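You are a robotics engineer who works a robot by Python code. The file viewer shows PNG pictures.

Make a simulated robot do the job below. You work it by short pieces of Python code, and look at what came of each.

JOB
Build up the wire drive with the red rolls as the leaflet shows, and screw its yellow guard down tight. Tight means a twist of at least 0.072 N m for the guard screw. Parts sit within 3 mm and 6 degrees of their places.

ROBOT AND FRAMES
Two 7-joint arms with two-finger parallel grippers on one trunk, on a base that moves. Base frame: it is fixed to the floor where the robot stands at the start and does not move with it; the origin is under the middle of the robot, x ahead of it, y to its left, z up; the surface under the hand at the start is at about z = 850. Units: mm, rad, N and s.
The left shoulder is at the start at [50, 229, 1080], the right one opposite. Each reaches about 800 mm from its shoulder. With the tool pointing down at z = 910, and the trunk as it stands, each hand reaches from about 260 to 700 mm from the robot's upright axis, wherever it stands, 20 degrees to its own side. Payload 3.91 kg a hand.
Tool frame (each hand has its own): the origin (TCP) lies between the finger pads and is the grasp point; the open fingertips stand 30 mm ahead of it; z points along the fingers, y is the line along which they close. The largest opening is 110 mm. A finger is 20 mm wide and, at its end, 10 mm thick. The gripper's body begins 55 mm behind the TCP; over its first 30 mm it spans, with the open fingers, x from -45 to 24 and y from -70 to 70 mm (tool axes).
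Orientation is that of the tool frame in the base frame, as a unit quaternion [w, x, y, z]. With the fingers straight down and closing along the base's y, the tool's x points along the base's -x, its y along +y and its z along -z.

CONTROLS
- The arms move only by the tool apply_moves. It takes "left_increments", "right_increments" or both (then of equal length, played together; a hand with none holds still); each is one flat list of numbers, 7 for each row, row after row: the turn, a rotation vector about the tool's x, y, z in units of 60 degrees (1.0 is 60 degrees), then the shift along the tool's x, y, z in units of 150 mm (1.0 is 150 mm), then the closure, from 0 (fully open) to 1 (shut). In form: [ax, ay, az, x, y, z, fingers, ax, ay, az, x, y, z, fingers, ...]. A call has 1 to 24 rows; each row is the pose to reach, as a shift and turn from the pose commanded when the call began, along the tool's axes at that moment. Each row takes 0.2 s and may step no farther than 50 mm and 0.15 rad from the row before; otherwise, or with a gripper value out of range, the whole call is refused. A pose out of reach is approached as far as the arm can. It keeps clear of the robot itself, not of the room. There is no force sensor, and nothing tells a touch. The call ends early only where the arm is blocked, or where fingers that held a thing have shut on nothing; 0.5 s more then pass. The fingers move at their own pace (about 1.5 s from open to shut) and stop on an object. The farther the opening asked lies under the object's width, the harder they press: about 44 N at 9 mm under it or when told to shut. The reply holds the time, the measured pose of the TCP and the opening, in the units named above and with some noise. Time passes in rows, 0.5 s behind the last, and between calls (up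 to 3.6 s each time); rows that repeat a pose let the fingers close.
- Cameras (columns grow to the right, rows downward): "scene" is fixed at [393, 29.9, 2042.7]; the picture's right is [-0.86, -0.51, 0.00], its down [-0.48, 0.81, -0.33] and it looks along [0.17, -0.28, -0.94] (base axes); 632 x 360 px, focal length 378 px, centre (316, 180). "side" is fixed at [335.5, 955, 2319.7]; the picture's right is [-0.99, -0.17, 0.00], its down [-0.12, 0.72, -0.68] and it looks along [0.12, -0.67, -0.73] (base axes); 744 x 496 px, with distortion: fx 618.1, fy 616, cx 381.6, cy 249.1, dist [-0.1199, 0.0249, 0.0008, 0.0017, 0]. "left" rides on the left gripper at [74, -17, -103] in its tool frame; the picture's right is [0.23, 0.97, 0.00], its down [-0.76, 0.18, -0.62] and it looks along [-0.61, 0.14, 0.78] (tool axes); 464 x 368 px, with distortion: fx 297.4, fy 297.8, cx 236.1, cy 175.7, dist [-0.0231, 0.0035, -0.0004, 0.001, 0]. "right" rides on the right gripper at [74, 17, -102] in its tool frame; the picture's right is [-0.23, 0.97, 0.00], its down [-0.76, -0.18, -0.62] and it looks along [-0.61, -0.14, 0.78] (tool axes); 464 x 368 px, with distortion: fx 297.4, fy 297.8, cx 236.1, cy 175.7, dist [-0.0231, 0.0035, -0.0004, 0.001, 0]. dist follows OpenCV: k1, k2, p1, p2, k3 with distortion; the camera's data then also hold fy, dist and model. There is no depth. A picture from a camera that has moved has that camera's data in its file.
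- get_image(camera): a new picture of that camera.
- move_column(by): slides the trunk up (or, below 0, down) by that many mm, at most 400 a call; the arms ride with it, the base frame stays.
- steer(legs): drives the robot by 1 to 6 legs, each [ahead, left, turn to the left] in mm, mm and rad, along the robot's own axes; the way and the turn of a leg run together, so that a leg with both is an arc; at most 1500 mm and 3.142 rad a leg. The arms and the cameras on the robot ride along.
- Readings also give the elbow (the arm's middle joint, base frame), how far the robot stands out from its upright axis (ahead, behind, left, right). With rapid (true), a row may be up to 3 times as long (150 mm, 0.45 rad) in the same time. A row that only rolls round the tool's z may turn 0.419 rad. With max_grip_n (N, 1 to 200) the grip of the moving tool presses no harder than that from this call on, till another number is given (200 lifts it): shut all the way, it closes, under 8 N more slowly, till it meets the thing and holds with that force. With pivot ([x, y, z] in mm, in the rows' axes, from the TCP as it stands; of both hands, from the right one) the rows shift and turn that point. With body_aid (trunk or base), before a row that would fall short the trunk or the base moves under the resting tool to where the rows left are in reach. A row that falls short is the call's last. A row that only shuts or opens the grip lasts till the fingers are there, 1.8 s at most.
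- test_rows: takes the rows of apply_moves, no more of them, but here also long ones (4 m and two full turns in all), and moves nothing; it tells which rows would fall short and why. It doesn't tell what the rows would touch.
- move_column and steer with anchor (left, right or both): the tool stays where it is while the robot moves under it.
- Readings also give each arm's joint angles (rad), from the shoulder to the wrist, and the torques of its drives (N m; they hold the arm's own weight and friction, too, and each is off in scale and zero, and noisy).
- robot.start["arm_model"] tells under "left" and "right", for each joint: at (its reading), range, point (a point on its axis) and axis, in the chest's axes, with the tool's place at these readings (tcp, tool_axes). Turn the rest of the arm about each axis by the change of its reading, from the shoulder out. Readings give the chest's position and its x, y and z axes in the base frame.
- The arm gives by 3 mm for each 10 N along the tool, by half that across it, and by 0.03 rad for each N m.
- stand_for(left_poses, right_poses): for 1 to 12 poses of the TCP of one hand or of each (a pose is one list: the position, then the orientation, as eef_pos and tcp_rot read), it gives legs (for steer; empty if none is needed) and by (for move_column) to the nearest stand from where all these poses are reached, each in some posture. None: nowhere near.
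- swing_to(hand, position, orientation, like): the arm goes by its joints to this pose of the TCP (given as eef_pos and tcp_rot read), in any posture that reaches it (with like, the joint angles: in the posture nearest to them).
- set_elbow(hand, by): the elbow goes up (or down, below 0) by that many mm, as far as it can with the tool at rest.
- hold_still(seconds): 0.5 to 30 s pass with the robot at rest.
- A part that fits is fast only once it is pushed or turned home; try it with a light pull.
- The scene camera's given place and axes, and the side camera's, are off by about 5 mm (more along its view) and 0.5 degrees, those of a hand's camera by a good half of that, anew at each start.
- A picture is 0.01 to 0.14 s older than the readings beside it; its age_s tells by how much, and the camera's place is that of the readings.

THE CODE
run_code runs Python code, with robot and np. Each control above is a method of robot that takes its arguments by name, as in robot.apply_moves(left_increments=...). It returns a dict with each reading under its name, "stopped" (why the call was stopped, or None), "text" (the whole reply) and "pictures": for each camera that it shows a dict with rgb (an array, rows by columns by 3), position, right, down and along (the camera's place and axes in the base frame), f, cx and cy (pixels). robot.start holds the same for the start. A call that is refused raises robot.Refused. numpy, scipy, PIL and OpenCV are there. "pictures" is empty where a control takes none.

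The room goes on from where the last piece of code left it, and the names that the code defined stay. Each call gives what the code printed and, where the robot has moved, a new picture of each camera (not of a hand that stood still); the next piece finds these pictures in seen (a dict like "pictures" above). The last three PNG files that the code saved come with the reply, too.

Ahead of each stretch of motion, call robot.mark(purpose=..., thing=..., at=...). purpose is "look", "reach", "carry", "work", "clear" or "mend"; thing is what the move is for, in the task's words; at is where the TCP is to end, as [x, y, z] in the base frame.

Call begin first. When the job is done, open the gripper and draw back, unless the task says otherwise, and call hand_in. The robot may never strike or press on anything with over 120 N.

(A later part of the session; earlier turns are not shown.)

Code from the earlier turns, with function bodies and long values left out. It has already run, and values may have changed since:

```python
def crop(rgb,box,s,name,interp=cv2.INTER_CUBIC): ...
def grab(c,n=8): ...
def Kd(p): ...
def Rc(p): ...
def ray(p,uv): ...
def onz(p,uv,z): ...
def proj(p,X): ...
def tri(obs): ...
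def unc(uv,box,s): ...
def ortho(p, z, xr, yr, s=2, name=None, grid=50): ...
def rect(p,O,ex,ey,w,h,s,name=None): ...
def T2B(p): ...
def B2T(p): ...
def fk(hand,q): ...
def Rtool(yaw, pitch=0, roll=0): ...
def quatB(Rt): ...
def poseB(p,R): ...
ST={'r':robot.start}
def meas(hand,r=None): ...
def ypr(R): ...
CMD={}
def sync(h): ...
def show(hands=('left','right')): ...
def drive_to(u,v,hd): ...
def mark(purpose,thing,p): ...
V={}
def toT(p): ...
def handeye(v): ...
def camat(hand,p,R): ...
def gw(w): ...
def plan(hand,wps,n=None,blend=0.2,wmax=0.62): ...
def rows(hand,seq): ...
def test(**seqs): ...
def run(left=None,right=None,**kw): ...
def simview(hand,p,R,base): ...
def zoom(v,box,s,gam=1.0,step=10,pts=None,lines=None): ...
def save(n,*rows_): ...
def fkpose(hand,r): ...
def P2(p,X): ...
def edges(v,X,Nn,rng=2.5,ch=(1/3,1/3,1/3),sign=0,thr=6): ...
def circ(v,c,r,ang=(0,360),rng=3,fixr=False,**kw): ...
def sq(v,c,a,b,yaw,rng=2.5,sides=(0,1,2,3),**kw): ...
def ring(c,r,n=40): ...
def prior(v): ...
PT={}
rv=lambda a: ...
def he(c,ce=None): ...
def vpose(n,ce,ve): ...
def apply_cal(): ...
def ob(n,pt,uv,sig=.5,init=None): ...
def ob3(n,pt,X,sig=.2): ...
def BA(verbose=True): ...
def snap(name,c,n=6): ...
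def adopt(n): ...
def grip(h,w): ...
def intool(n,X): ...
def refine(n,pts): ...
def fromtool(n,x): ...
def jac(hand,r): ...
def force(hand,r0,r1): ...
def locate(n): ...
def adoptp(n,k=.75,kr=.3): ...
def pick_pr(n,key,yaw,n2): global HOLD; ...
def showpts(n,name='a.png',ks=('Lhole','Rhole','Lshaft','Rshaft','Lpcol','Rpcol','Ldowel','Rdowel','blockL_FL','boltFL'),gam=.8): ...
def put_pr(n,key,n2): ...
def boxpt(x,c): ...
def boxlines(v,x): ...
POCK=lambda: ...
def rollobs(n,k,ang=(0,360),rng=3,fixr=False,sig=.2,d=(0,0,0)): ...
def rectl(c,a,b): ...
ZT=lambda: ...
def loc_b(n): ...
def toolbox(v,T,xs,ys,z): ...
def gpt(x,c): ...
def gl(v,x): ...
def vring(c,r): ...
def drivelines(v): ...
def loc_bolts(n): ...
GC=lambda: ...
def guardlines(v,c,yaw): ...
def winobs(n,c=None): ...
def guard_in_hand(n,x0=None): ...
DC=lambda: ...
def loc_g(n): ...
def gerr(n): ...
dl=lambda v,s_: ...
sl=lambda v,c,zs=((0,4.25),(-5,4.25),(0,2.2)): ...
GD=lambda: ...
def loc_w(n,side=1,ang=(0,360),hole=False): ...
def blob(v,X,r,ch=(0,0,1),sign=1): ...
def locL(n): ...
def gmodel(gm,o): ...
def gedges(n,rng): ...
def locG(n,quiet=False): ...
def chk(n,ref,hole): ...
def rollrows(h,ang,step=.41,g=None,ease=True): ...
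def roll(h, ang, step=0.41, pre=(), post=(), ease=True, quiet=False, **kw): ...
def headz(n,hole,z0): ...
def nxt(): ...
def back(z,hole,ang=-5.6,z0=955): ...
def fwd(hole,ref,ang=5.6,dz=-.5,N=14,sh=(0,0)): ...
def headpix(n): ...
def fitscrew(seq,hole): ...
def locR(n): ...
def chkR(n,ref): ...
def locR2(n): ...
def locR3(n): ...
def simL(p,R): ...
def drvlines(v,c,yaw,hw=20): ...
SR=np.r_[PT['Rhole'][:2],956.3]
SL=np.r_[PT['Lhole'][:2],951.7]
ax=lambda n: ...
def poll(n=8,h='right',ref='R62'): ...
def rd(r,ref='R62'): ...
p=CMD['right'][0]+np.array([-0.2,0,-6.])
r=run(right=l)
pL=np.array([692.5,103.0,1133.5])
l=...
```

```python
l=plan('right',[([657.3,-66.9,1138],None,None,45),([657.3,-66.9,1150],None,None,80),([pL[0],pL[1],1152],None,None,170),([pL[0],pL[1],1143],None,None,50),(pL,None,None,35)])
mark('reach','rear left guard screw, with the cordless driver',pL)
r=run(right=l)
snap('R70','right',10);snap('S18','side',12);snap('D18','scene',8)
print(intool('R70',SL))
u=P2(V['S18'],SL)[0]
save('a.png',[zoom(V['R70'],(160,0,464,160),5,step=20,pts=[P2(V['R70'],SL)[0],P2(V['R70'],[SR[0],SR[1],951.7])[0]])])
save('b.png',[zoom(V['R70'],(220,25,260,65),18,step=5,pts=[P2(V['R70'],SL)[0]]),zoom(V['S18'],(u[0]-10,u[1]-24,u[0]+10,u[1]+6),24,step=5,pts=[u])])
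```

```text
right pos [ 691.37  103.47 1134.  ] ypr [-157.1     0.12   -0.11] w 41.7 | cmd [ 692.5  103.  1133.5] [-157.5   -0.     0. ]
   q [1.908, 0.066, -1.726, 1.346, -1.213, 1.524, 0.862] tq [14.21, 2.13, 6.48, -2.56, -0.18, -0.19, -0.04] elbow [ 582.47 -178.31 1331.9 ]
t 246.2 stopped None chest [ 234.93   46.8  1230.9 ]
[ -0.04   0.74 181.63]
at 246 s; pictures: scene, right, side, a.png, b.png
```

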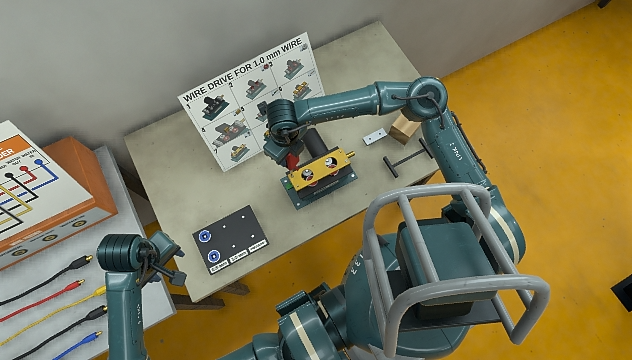

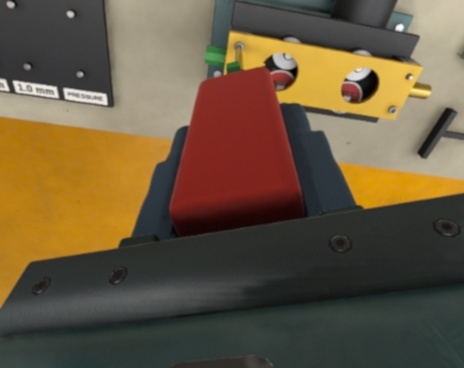

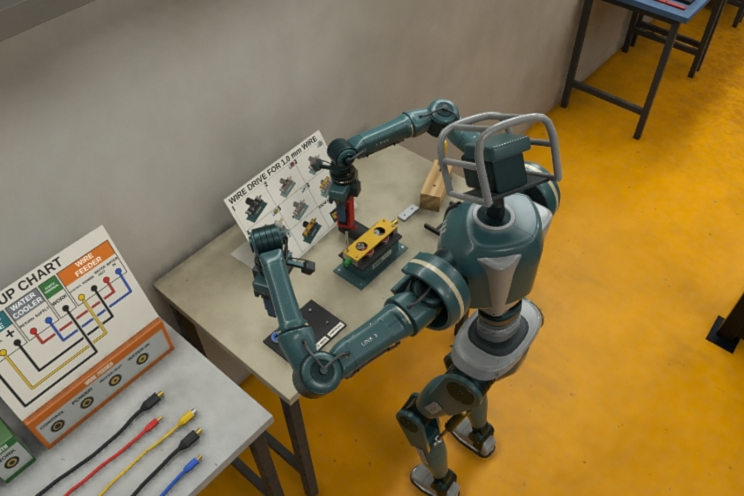

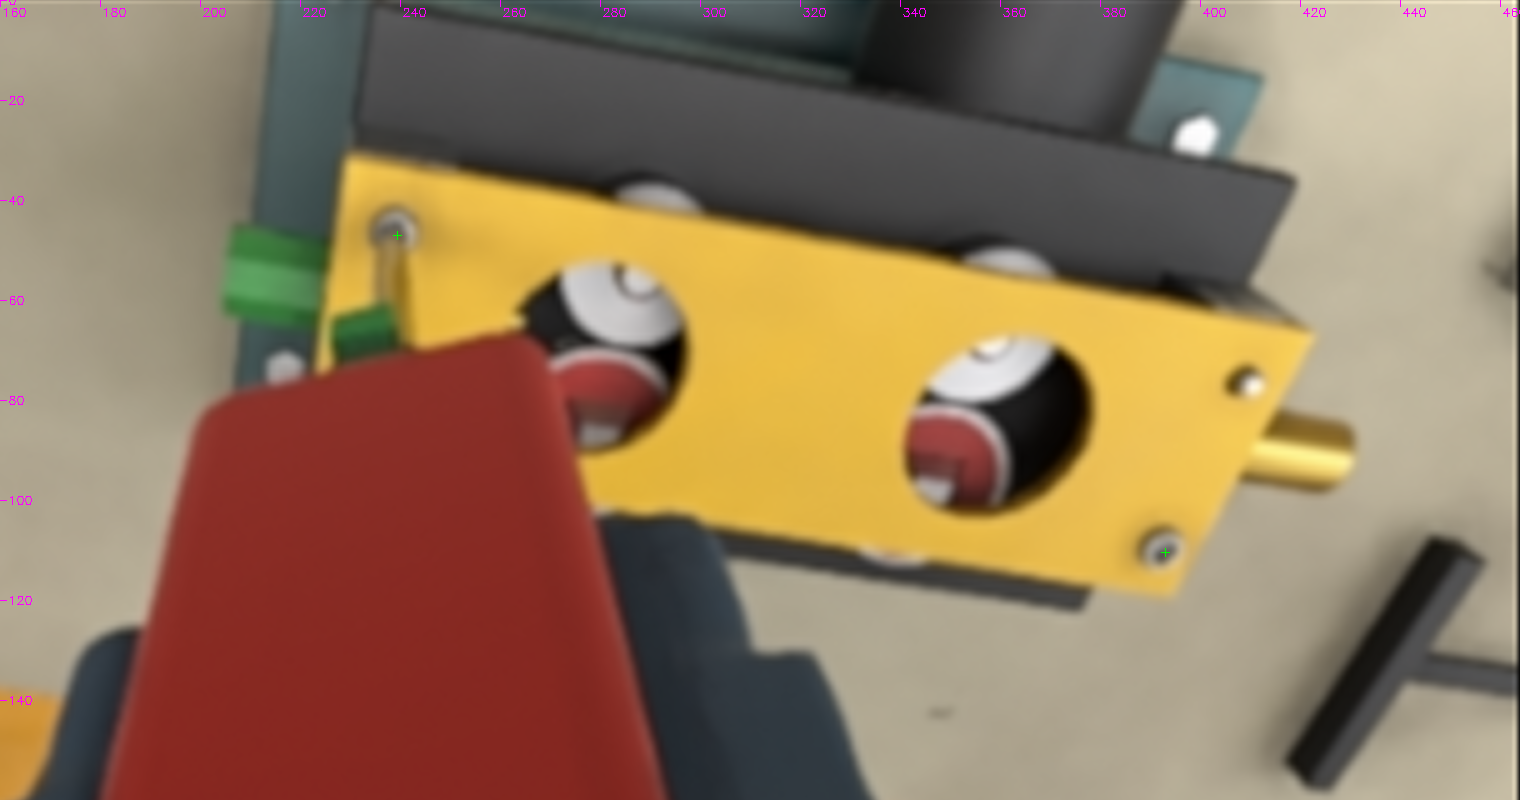

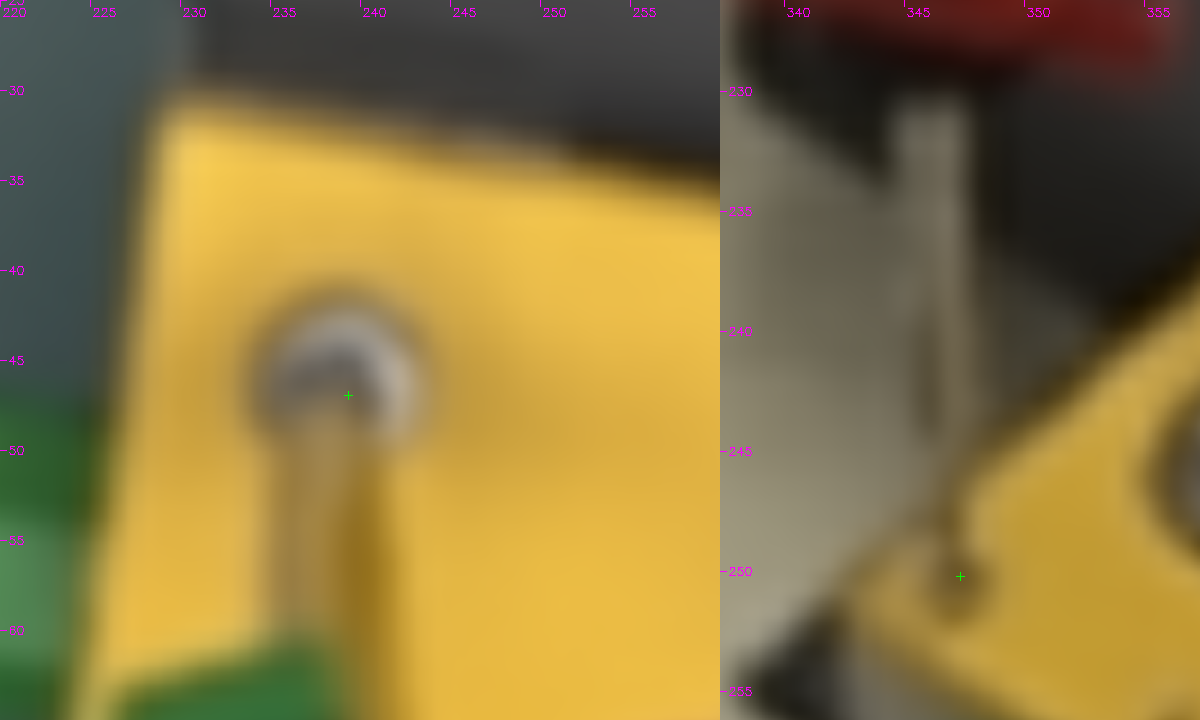

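```python
p=np.array([692.6,102.6,1119.5])
mark('work','rear left guard screw, with the cordless driver',p)
l=plan('right',[([p[0],p[1],1130],None,None,18),(p,None,None,14)])
r=run(right=l);rd(r,'R70')
for i in range(3):
    rd(robot.hold_still(seconds=0.5),'R70')
snap('R71','right',3);snap('S19','side',3)
save('b.png',[zoom(V['R71'],(220,25,260,65),18,step=5,pts=[P2(V['R71'],SL)[0]]),zoom(V['S19'],(u[0]-10,u[1]-24,u[0]+10,u[1]+6),24,step=5,pts=[u])])
```

```text
right pos [ 690.61  103.37 1127.  ] ypr [-156.87    0.11    0.01] w 41.7 | cmd [ 692.6  102.6 1119.5] [-157.5   -0.     0. ]
   q [1.894, 0.065, -1.731, 1.346, -1.222, 1.515, 0.857] tq [8.63, 1.01, 2.85, -1.16, -0.39, -0.56, 0.06] elbow [ 583.47 -174.12 1328.  ]
t 247.9 stopped None chest [ 232.1    46.28 1232.  ]
247.9 [ 690.61  103.37 1127.  ] F [  1.43   1.43 -13.83] t7 0.06 q7 0.857 yaw [-156.87    0.11    0.01] w 41.7
248.5 [ 690.88  102.72 1126.8 ] F [  1.44  -0.18 -13.2 ] t7 0.58 q7 0.838 yaw [-155.72    0.22    0.24] w 41.7
249.1 [ 690.81  102.45 1126.8 ] F [  1.53   0.07 -12.56] t7 0.56 q7 0.845 yaw [-156.07    0.11    0.12] w 41.7
249.6 [ 690.86  102.36 1126.8 ] F [  1.58   0.2  -12.54] t7 0.46 q7 0.848 yaw [-156.3     0.11    0.12] w 41.7
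at 250 s; pictures: scene, right, side, b.png
```

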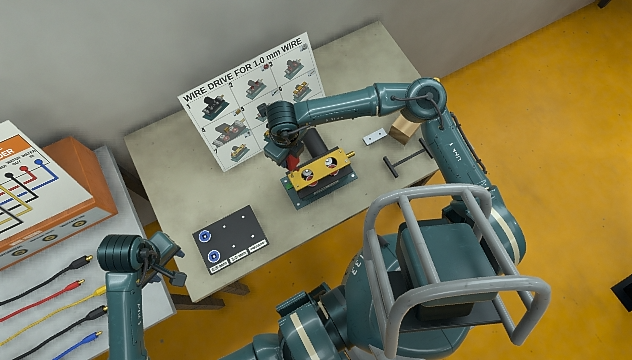

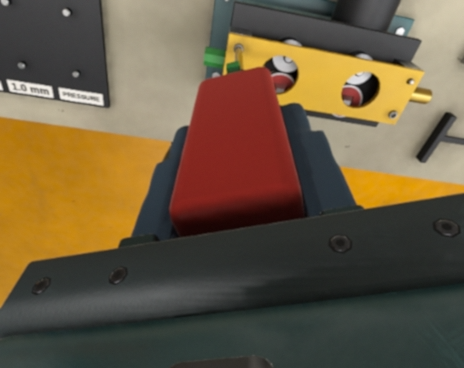

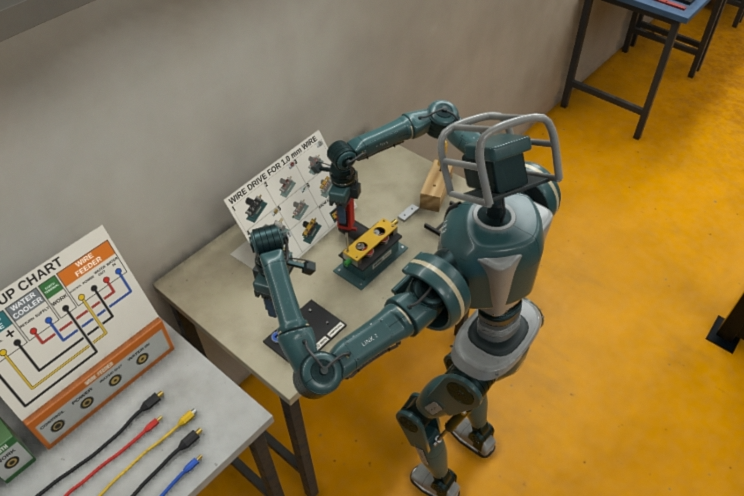

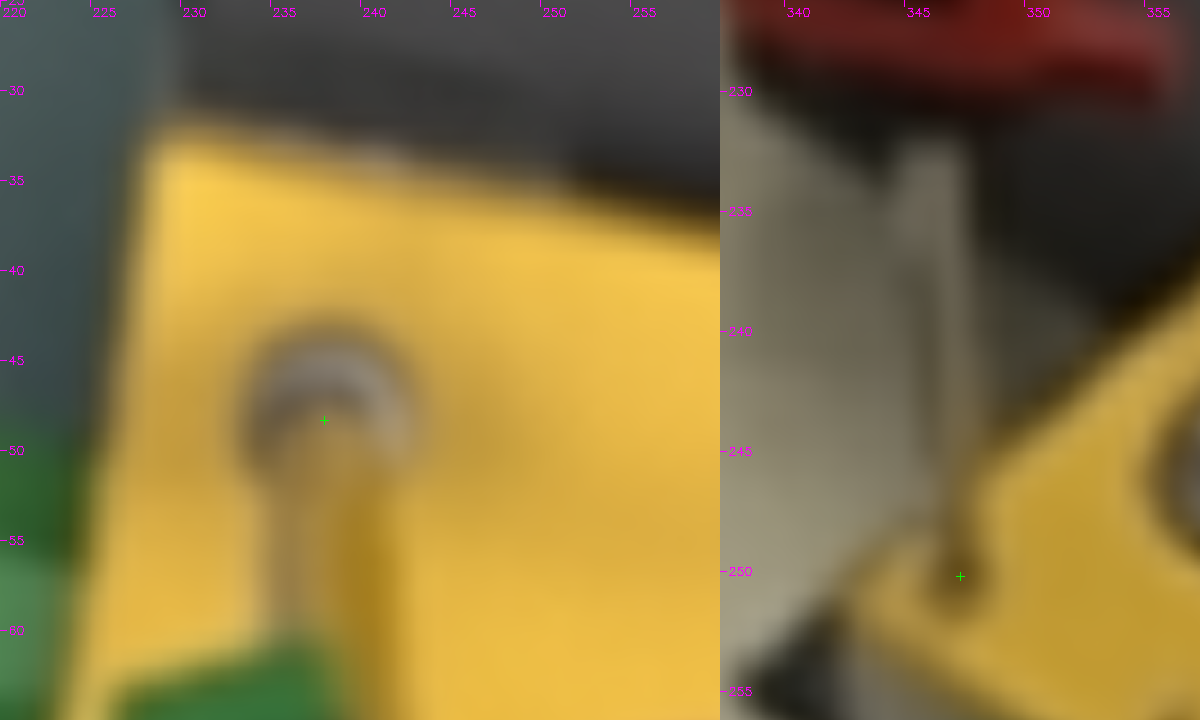

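```python
pk=np.array([692.0,-332.3,1104])
l=plan('right',[([692.3,102.6,1138],None,None,45),([692.3,102.6,1152],None,None,80),([692.2,-120,1152],None,None,200),([pk[0],pk[1],1122],None,None,200),(pk,None,None,45)])
print(len(l));test(right=l)
mark('carry','cordless driver, back to its rack',[pk[0],pk[1],1032])
r=run(right=l)
snap('R72','right',10);snap('S20','side',12);snap('D20','scene',12)
H=PT['rackhole'];print(intool('R72',H))
u=P2(V['S20'],H)[0]
save('b.png',[zoom(V['R72'],(220,25,260,65),18,step=5,pts=[P2(V['R72'],H)[0],P2(V['R72'],fromtool('R72',[1.1,-.1,184.5]))[0]]),zoom(V['S20'],(u[0]-10,u[1]-24,u[0]+10,u[1]+6),24,step=5,pts=[u])])
print(P2(V['R72'],H)[0],P2(V['R72'],fromtool('R72',[1.1,-.1,184.5]))[0])
```

```text
18
right 18 rows: every row is in reach
right pos [ 692.45 -332.59 1105.6 ] ypr [-157.32    0.23    0.02] w 41.7 | cmd [ 692.  -332.3 1104. ] [-157.5   -0.     0. ]
   q [1.957, 1.182, -1.859, 1.684, -1.421, 1.627, 0.106] tq [10.53, -2.57, 7.13, -1.16, -0.11, -0.21, -0.11] elbow [ 421.47 -460.1  1277.5 ]
t 253.5 stopped None chest [ 234.02   46.96 1231.  ]
[  0.94  -0.41 185.39]
[237.85  45.  ] [238.14  45.02]
at 254 s; pictures: scene, right, side, b.png
```

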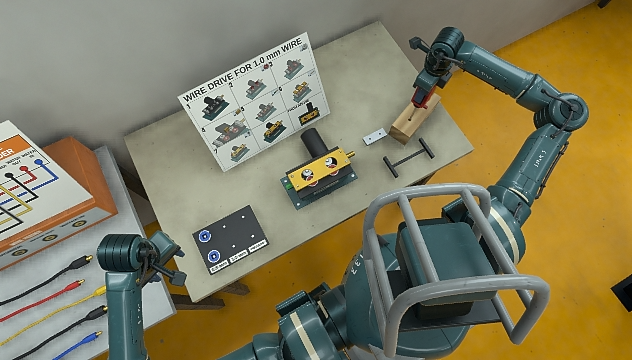

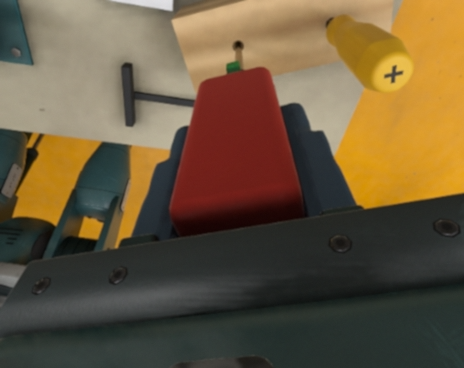

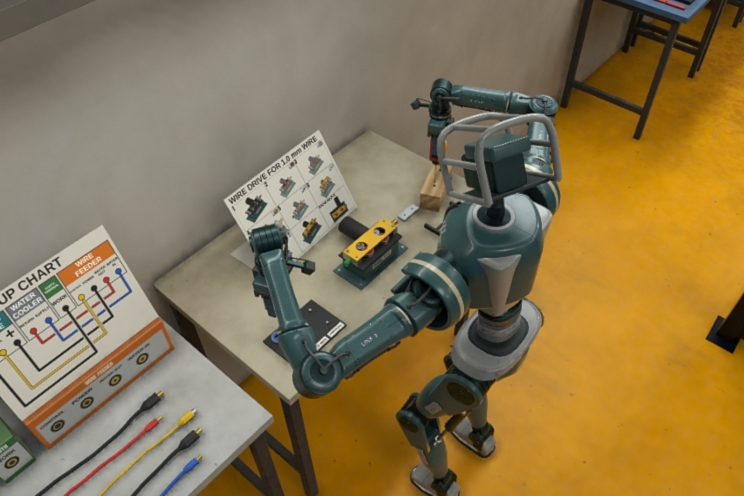

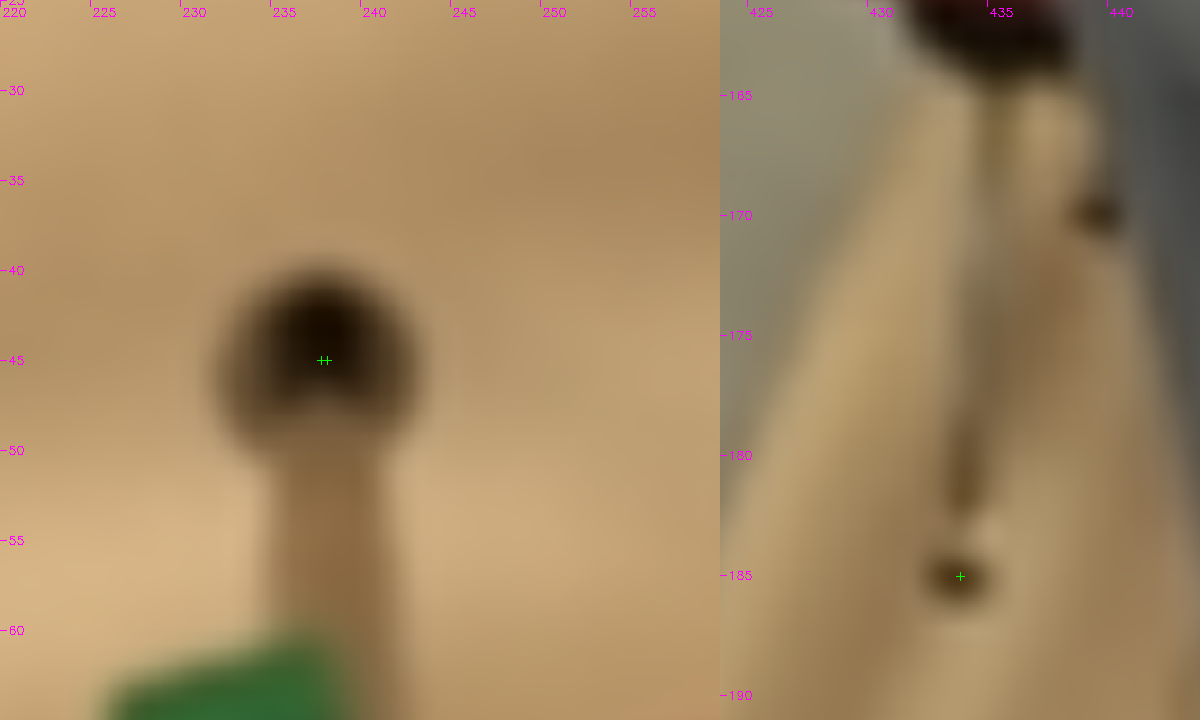

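```python
pk2=np.array([691.45,-332.15,1032.0])
l=plan('right',[([pk2[0],pk2[1],1099],None,None,30),([pk2[0],pk2[1],1085],None,None,35),([pk2[0],pk2[1],1040],None,None,70),(pk2,None,None,25)])
r=run(right=l);rd(r,'R72')
snap('R73','right',6);snap('S21','side',8);snap('D21','scene',8)
save('b.png',[zoom(V['R73'],(160,20,360,160),4,step=20),zoom(V['S21'],(u[0]-30,u[1]-60,u[0]+30,u[1]+30),7,step=10,pts=[u])])
```

```text
right pos [ 692.01 -334.01 1032.3 ] ypr [-157.32    0.12   -0.11] w 41.7 | cmd [ 691.45 -332.15 1032.  ] [-157.5   -0.     0. ]
   q [1.857, 1.189, -1.953, 1.705, -1.48, 1.443, 0.112] tq [10.31, -1.45, 7.11, -0.86, -0.33, -0.12, -0.1] elbow [ 423.93 -457.59 1257.6 ]
t 255.7 stopped None chest [ 235.29   45.62 1230.  ]
255.7 [ 692.01 -334.01 1032.3 ] F [-0.33 -1.29 -0.18] t7 -0.1 q7 0.112 yaw [-157.32    0.12   -0.11] w 41.7
at 256 s; pictures: scene, right, side, b.png
```

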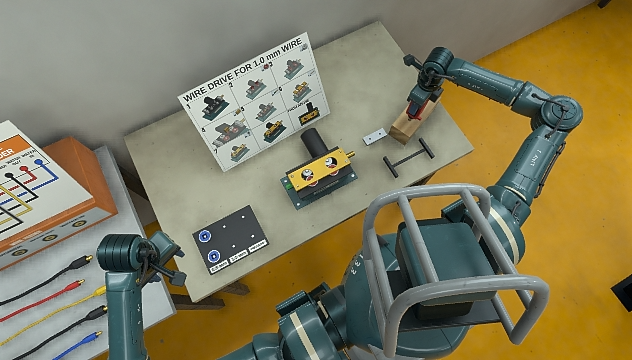

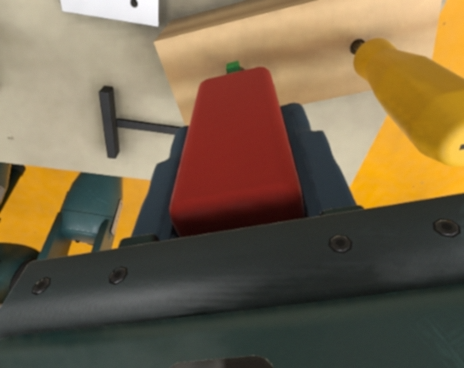

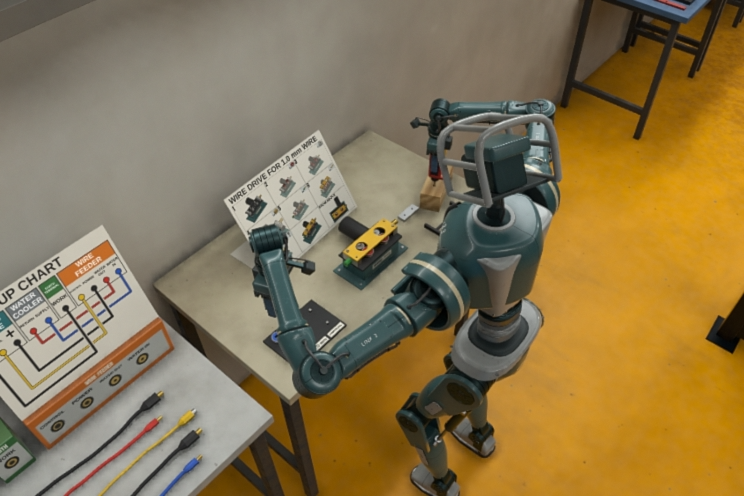

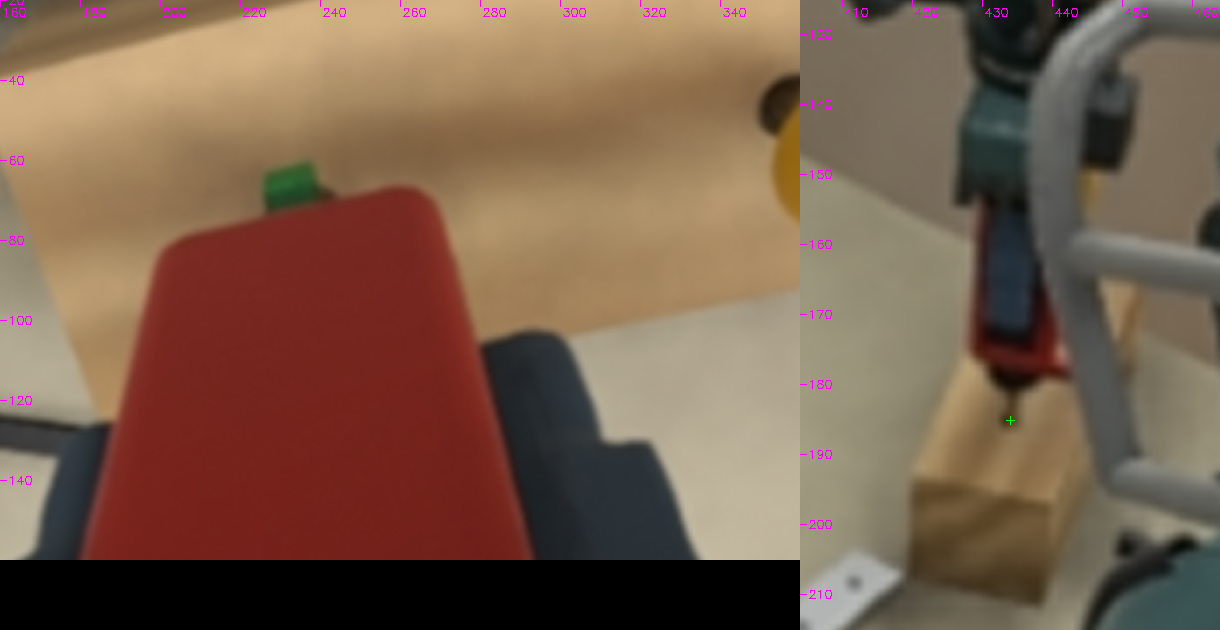

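```python
pe=np.array([680,-325,1185.])
mark('clear','cordless driver',pe)
grip('right',60)
l=plan('right',[([pk2[0],pk2[1],1125],None,None,110),(pe,None,None,150)])
r=run(right=l)
snap('R74','right',8);snap('S22','side',16);snap('D22','scene',16)
print([n for n in V if n[0] in 'SD'])
save('a.png',[zoom(V['D22'],(180,80,460,280),5,step=20)])
save('b.png',[zoom(V['S22'],(300,130,480,300),7,step=20)])
save('c.png',[zoom(V['R74'],(0,0,464,260),3,step=50)])
```

```text
right pos [ 680.08 -324.11 1186.4 ] ypr [-157.32    0.11    0.01] w 41.7 | cmd [ 680. -325. 1185.] [-157.5   -0.     0. ]
   q [2.121, 1.145, -1.819, 1.656, -1.326, 1.81, 0.133] tq [10.53, -3.77, 6.98, -0.91, -0.15, -0.2, -0.06] elbow [ 420.15 -451.81 1303.3 ]
t 257.9 stopped None chest [ 235.47   45.5  1230.4 ]
['S0', 'D0', 'S1', 'D1', 'S2', 'D2', 'S3', 'D3', 'S4', 'D4', 'S5', 'D5', 'S6', 'D6', 'S7', 'D7', 'S8', 'D8', 'S9', 'D9', 'S10', 'D10', 'S11', 'S12', 'D12', 'S13', 'S14', 'S15', 'S16', 'S17', 'S18', 'D18', 'S19', 'S20', 'D20', 'S21', 'D21', 'S22', 'D22']
at 258 s; pictures: scene, right, side, a.png, b.png, c.png
```

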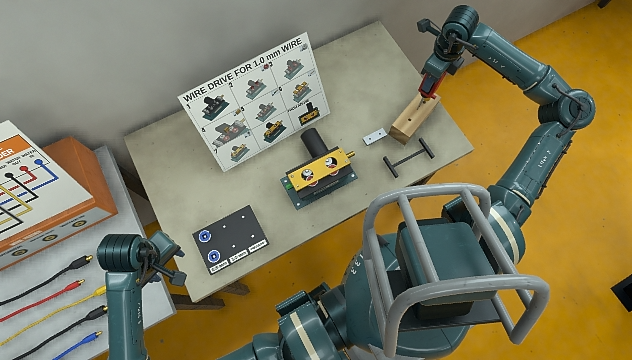

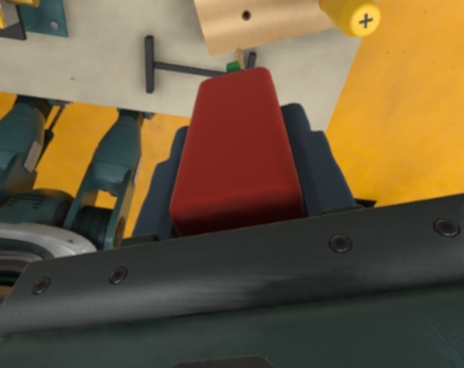

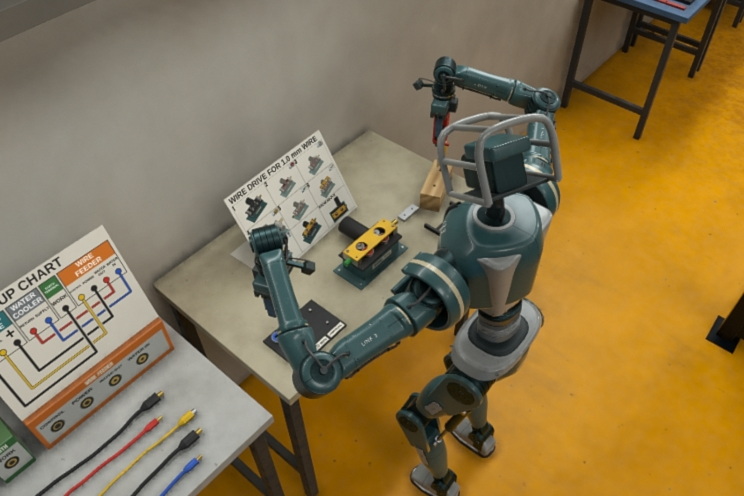

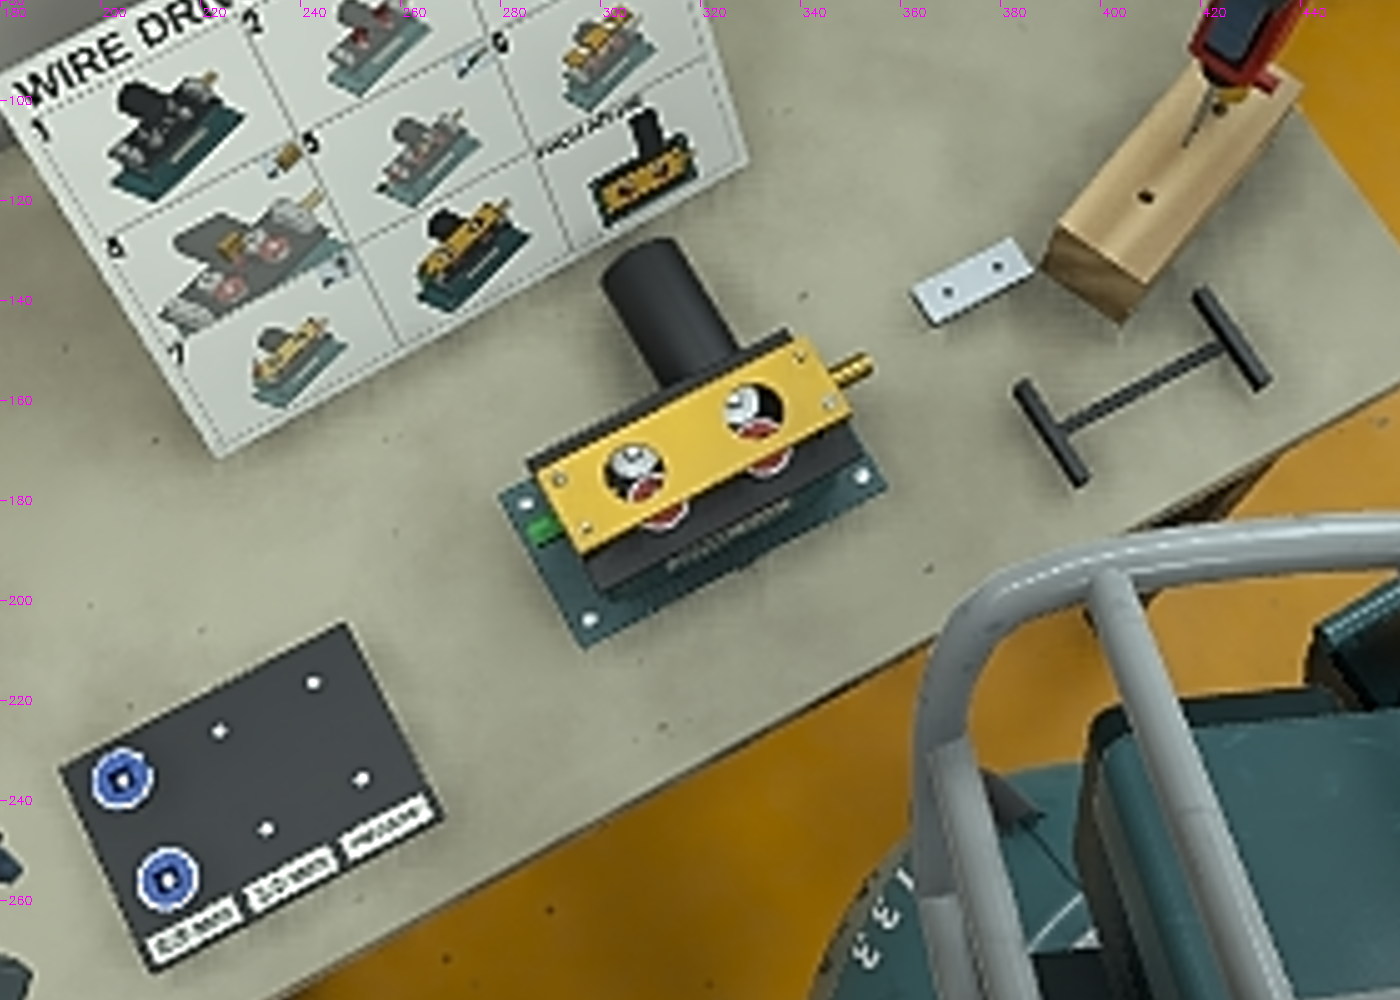

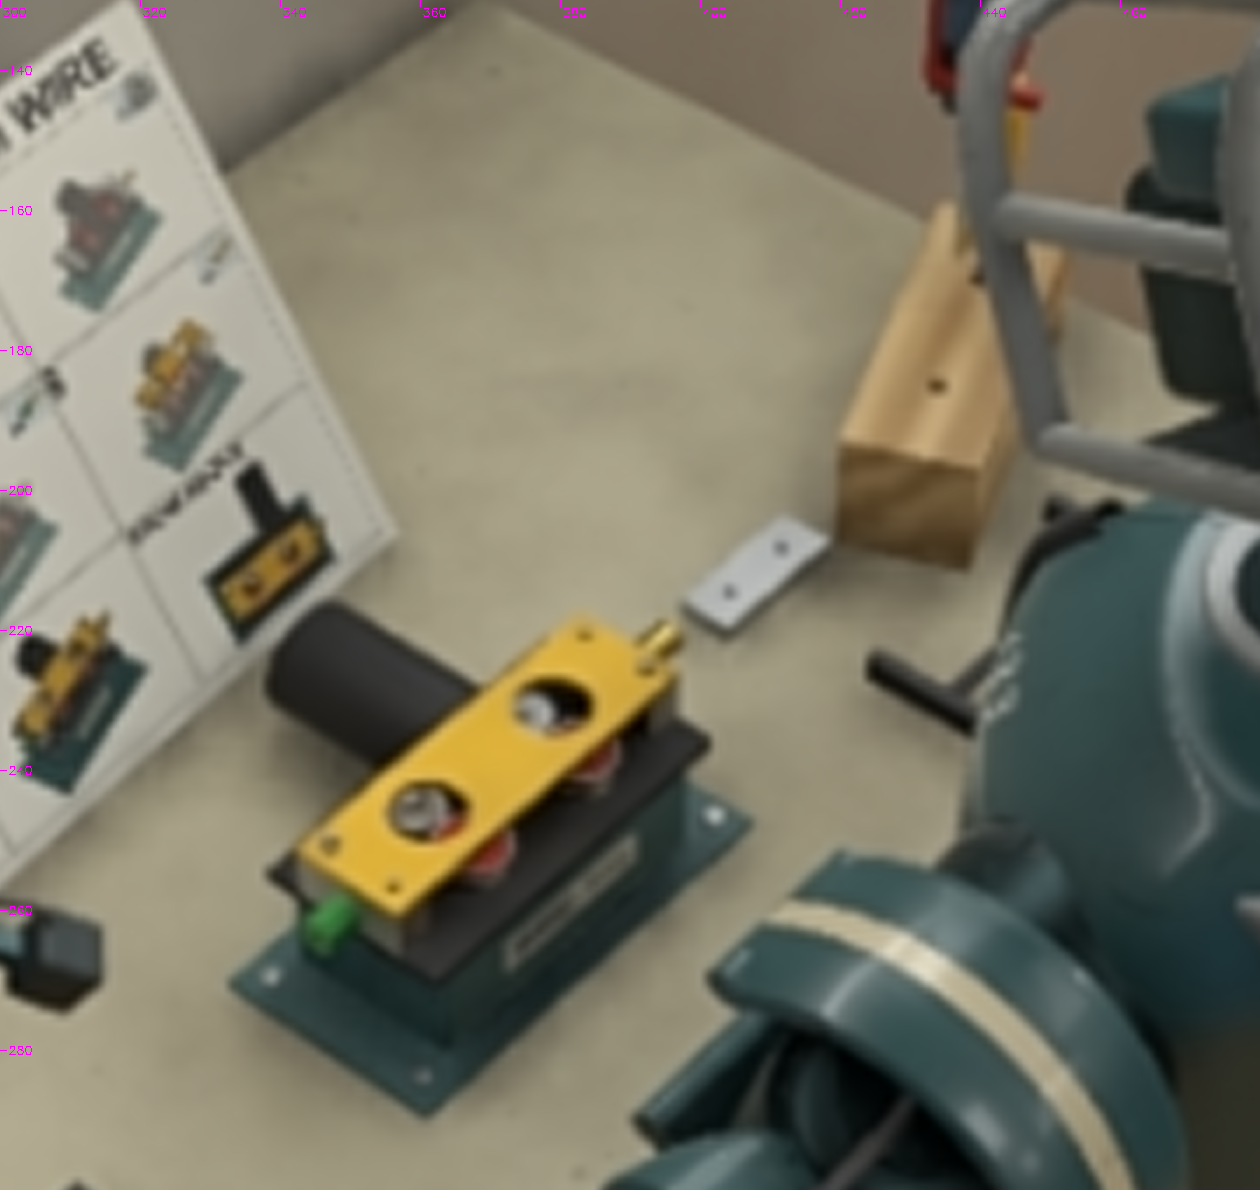

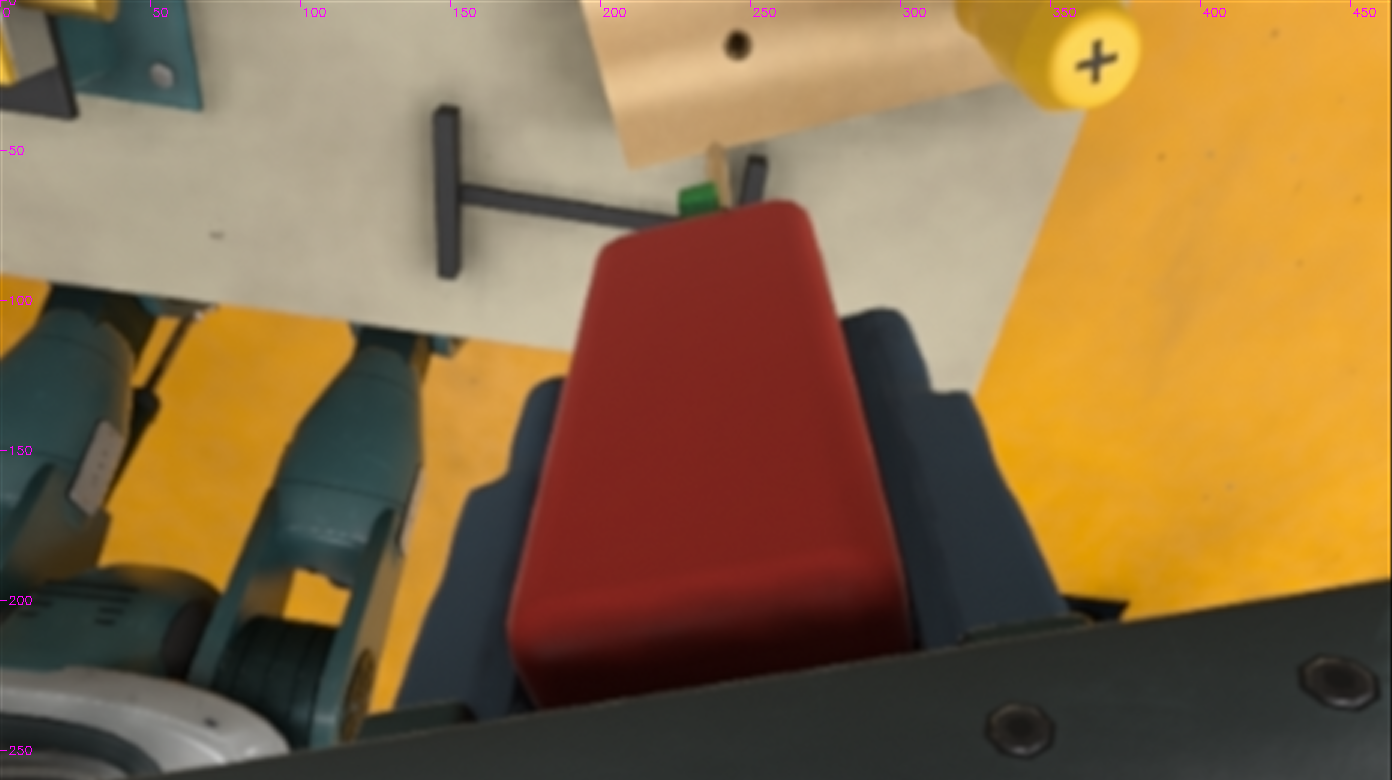

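```python
mark('mend','cordless driver, back into its rack',pk2)
pk=np.array([691.6,-332.0,1104])
l=plan('right',[([pk[0],pk[1],1125],None,None,140),(pk,None,None,50)])
r=run(right=l)
snap('R75','right',10)
hb=blob(V['R75'],H,7,ch=(.33,.33,.33),sign=-1);hb0=blob(V['R72'],H,7,ch=(.33,.33,.33),sign=-1)
print(hb,hb0,intool('R75',H))
save('b.png',[zoom(V[n],(220,25,260,65),18,step=5,pts=[P2(V[n],fromtool(n,[1.1,-.1,184.5]))[0]]) for n in('R72','R75')])
```

```text
right pos [ 691.81 -333.67 1105.5 ] ypr [-157.45   -0.      0.  ] w 41.7 | cmd [ 691.6 -332.  1104. ] [-157.5   -0.     0. ]
   q [1.958, 1.185, -1.861, 1.684, -1.422, 1.627, 0.103] tq [10.51, -3.02, 7.03, -1.0, -0.15, -0.18, -0.11] elbow [ 415.62 -460.44 1276.5 ]
t 259.7 stopped None chest [ 235.34   45.53 1230.4 ]
[236.3   44.31] [237.86  44.75] [  2.15  -1.1  185.43]
at 260 s; pictures: scene, right, side, b.png
```

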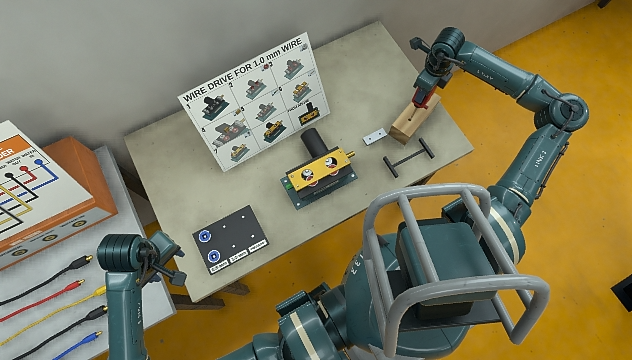

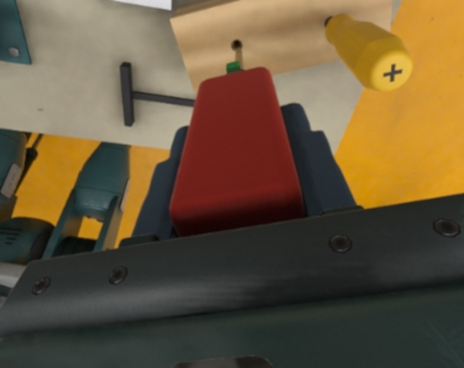

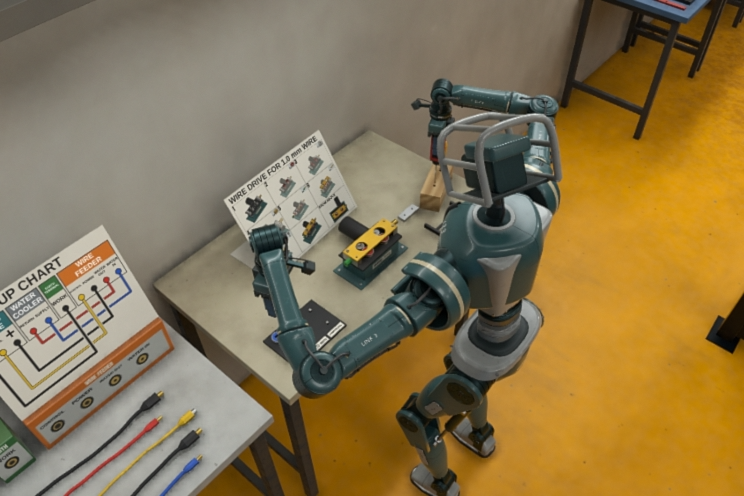

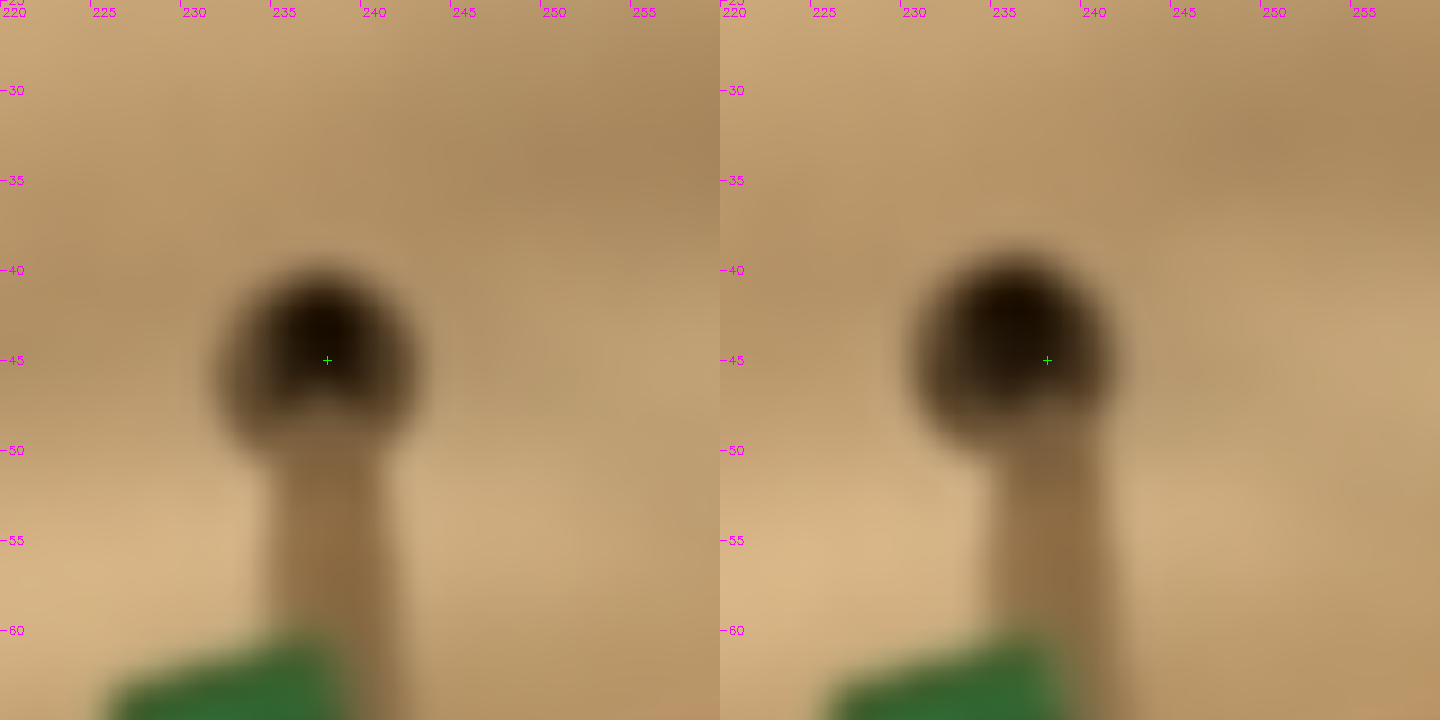

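```python
pk2=np.array([691.2,-330.7,1031.5])
mark('mend','cordless driver, back into its rack',pk2)
l=plan('right',[([pk2[0],pk2[1],1100],None,None,25),([pk2[0],pk2[1],1085],None,None,35),([pk2[0],pk2[1],1040],None,None,70),(pk2,None,None,25)])
r=run(right=l);rd(r,'R75')
F=force('right',V['R75']['r'],r)
if np.linalg.norm(F)<6 and meas('right')[0][2]<1034.5 and not r['stopped']:
    pe=np.array([680,-325,1185.])
    mark('clear','cordless driver',pe)
    r=run(right=grip('right',60))
snap('R76','right',4);snap('S23','side',6)
save('b.png',[zoom(V['R76'],(100,20,400,260),3,step=20),zoom(V['S23'],(u[0]-30,u[1]-60,u[0]+30,u[1]+30),7,step=10,pts=[u])])
```

```text
right pos [ 691.22 -331.11 1033.5 ] ypr [-157.45    0.21    0.25] w 41.7 | cmd [ 691.2 -330.7 1031.5] [-157.5   -0.     0. ]
   q [1.84, 1.187, -1.937, 1.71, -1.494, 1.445, 0.122] tq [8.85, -2.36, 6.53, -0.28, 0.12, -0.41, -0.12] elbow [ 424.91 -457.48 1258.9 ]
t 261.9 stopped None chest [ 234.47   46.99 1232.  ]
261.9 [ 691.22 -331.11 1033.5 ] F [-0.06  1.25 -3.49] t7 -0.12 q7 0.122 yaw [-157.45    0.21    0.25] w 41.7
right pos [ 692.08 -330.01 1031.9 ] ypr [-157.32   -0.23   -0.02] w 59.9 | cmd [ 691.2 -330.7 1031.5] [-157.5   -0.     0. ]
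   q [1.836, 1.189, -1.936, 1.71, -1.491, 1.438, 0.119] tq [9.08, -1.42, 6.25, -0.42, -0.05, -0.24, -0.12] elbow [ 422.05 -460.11 1261.2 ]
t 262.5 stopped None chest [ 234.45   47.22 1232.  ]
at 263 s; pictures: scene, right, side, b.png
```

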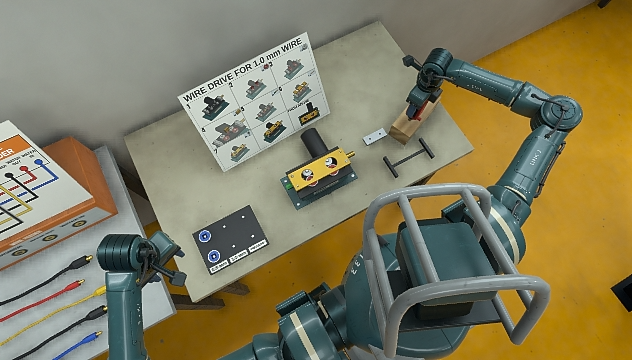

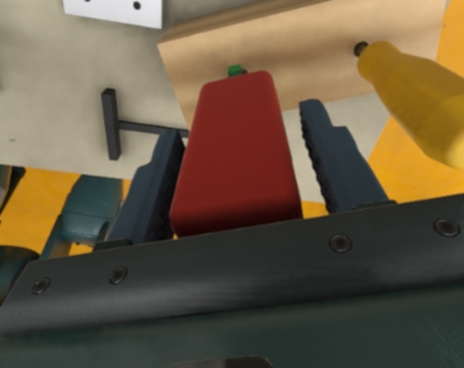

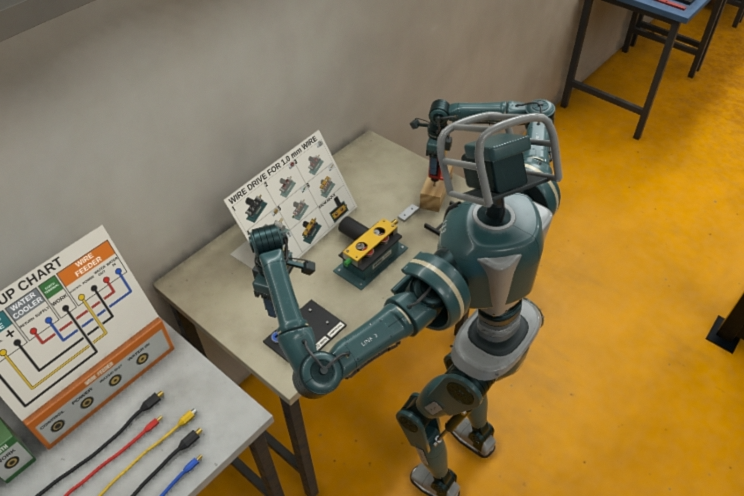

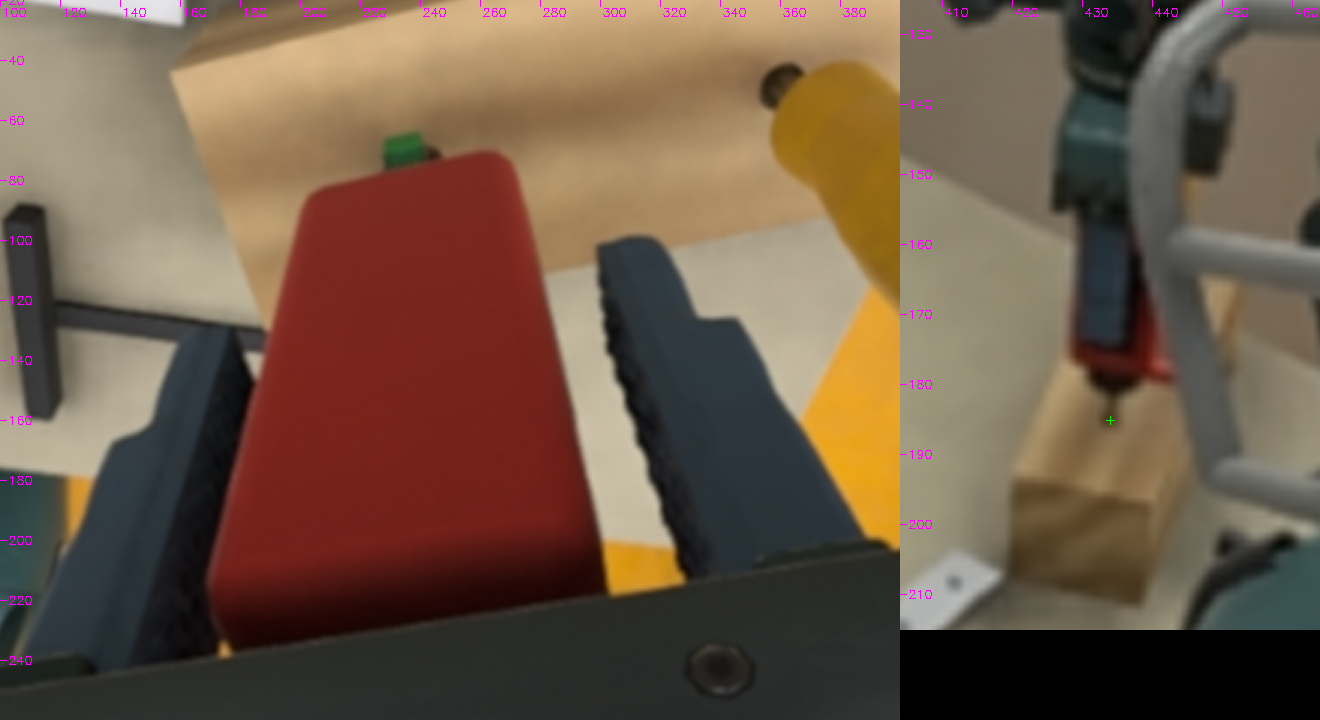

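```python
pe=np.array([675,-320,1200.])
mark('clear','cordless driver',pe)
l=plan('right',[([pk2[0],pk2[1],1130],None,None,110),(pe,None,None,150)])
r=run(right=l)
snap('R77','right',8);snap('S24','side',16);snap('D24','scene',16)
save('a.png',[zoom(V['D0'],(170,30,480,290),2.8,step=40),zoom(V['D24'],(170,30,480,290),2.8,step=40)])
save('b.png',[zoom(V['S0'],(300,130,480,300),4.8,step=20),zoom(V['S24'],(300,130,480,300),4.8,step=20)])
save('c.png',[zoom(V['R77'],(0,0,464,260),2,step=50)],[zoom(V[n],(280,165,305,200),11,step=10) for n in ('D5','D6','D7','D9','D24')],[zoom(V[n],(336,245,361,275),11,step=10) for n in ('S5','S6','S7','S9','S24')])
```

```text
right pos [ 674.69 -319.52 1202.3 ] ypr [-157.45   -0.23   -0.02] w 59.9 | cmd [ 675. -320. 1200.] [-157.5   -0.     0. ]
   q [2.138, 1.138, -1.791, 1.656, -1.309, 1.841, 0.15] tq [8.73, -4.43, 5.85, -1.12, -0.13, -0.24, -0.12] elbow [ 419.8  -450.05 1309.2 ]
t 264.8 stopped None chest [ 233.69   46.53 1230.1 ]
at 265 s; pictures: scene, right, side, a.png, b.png, c.png
```

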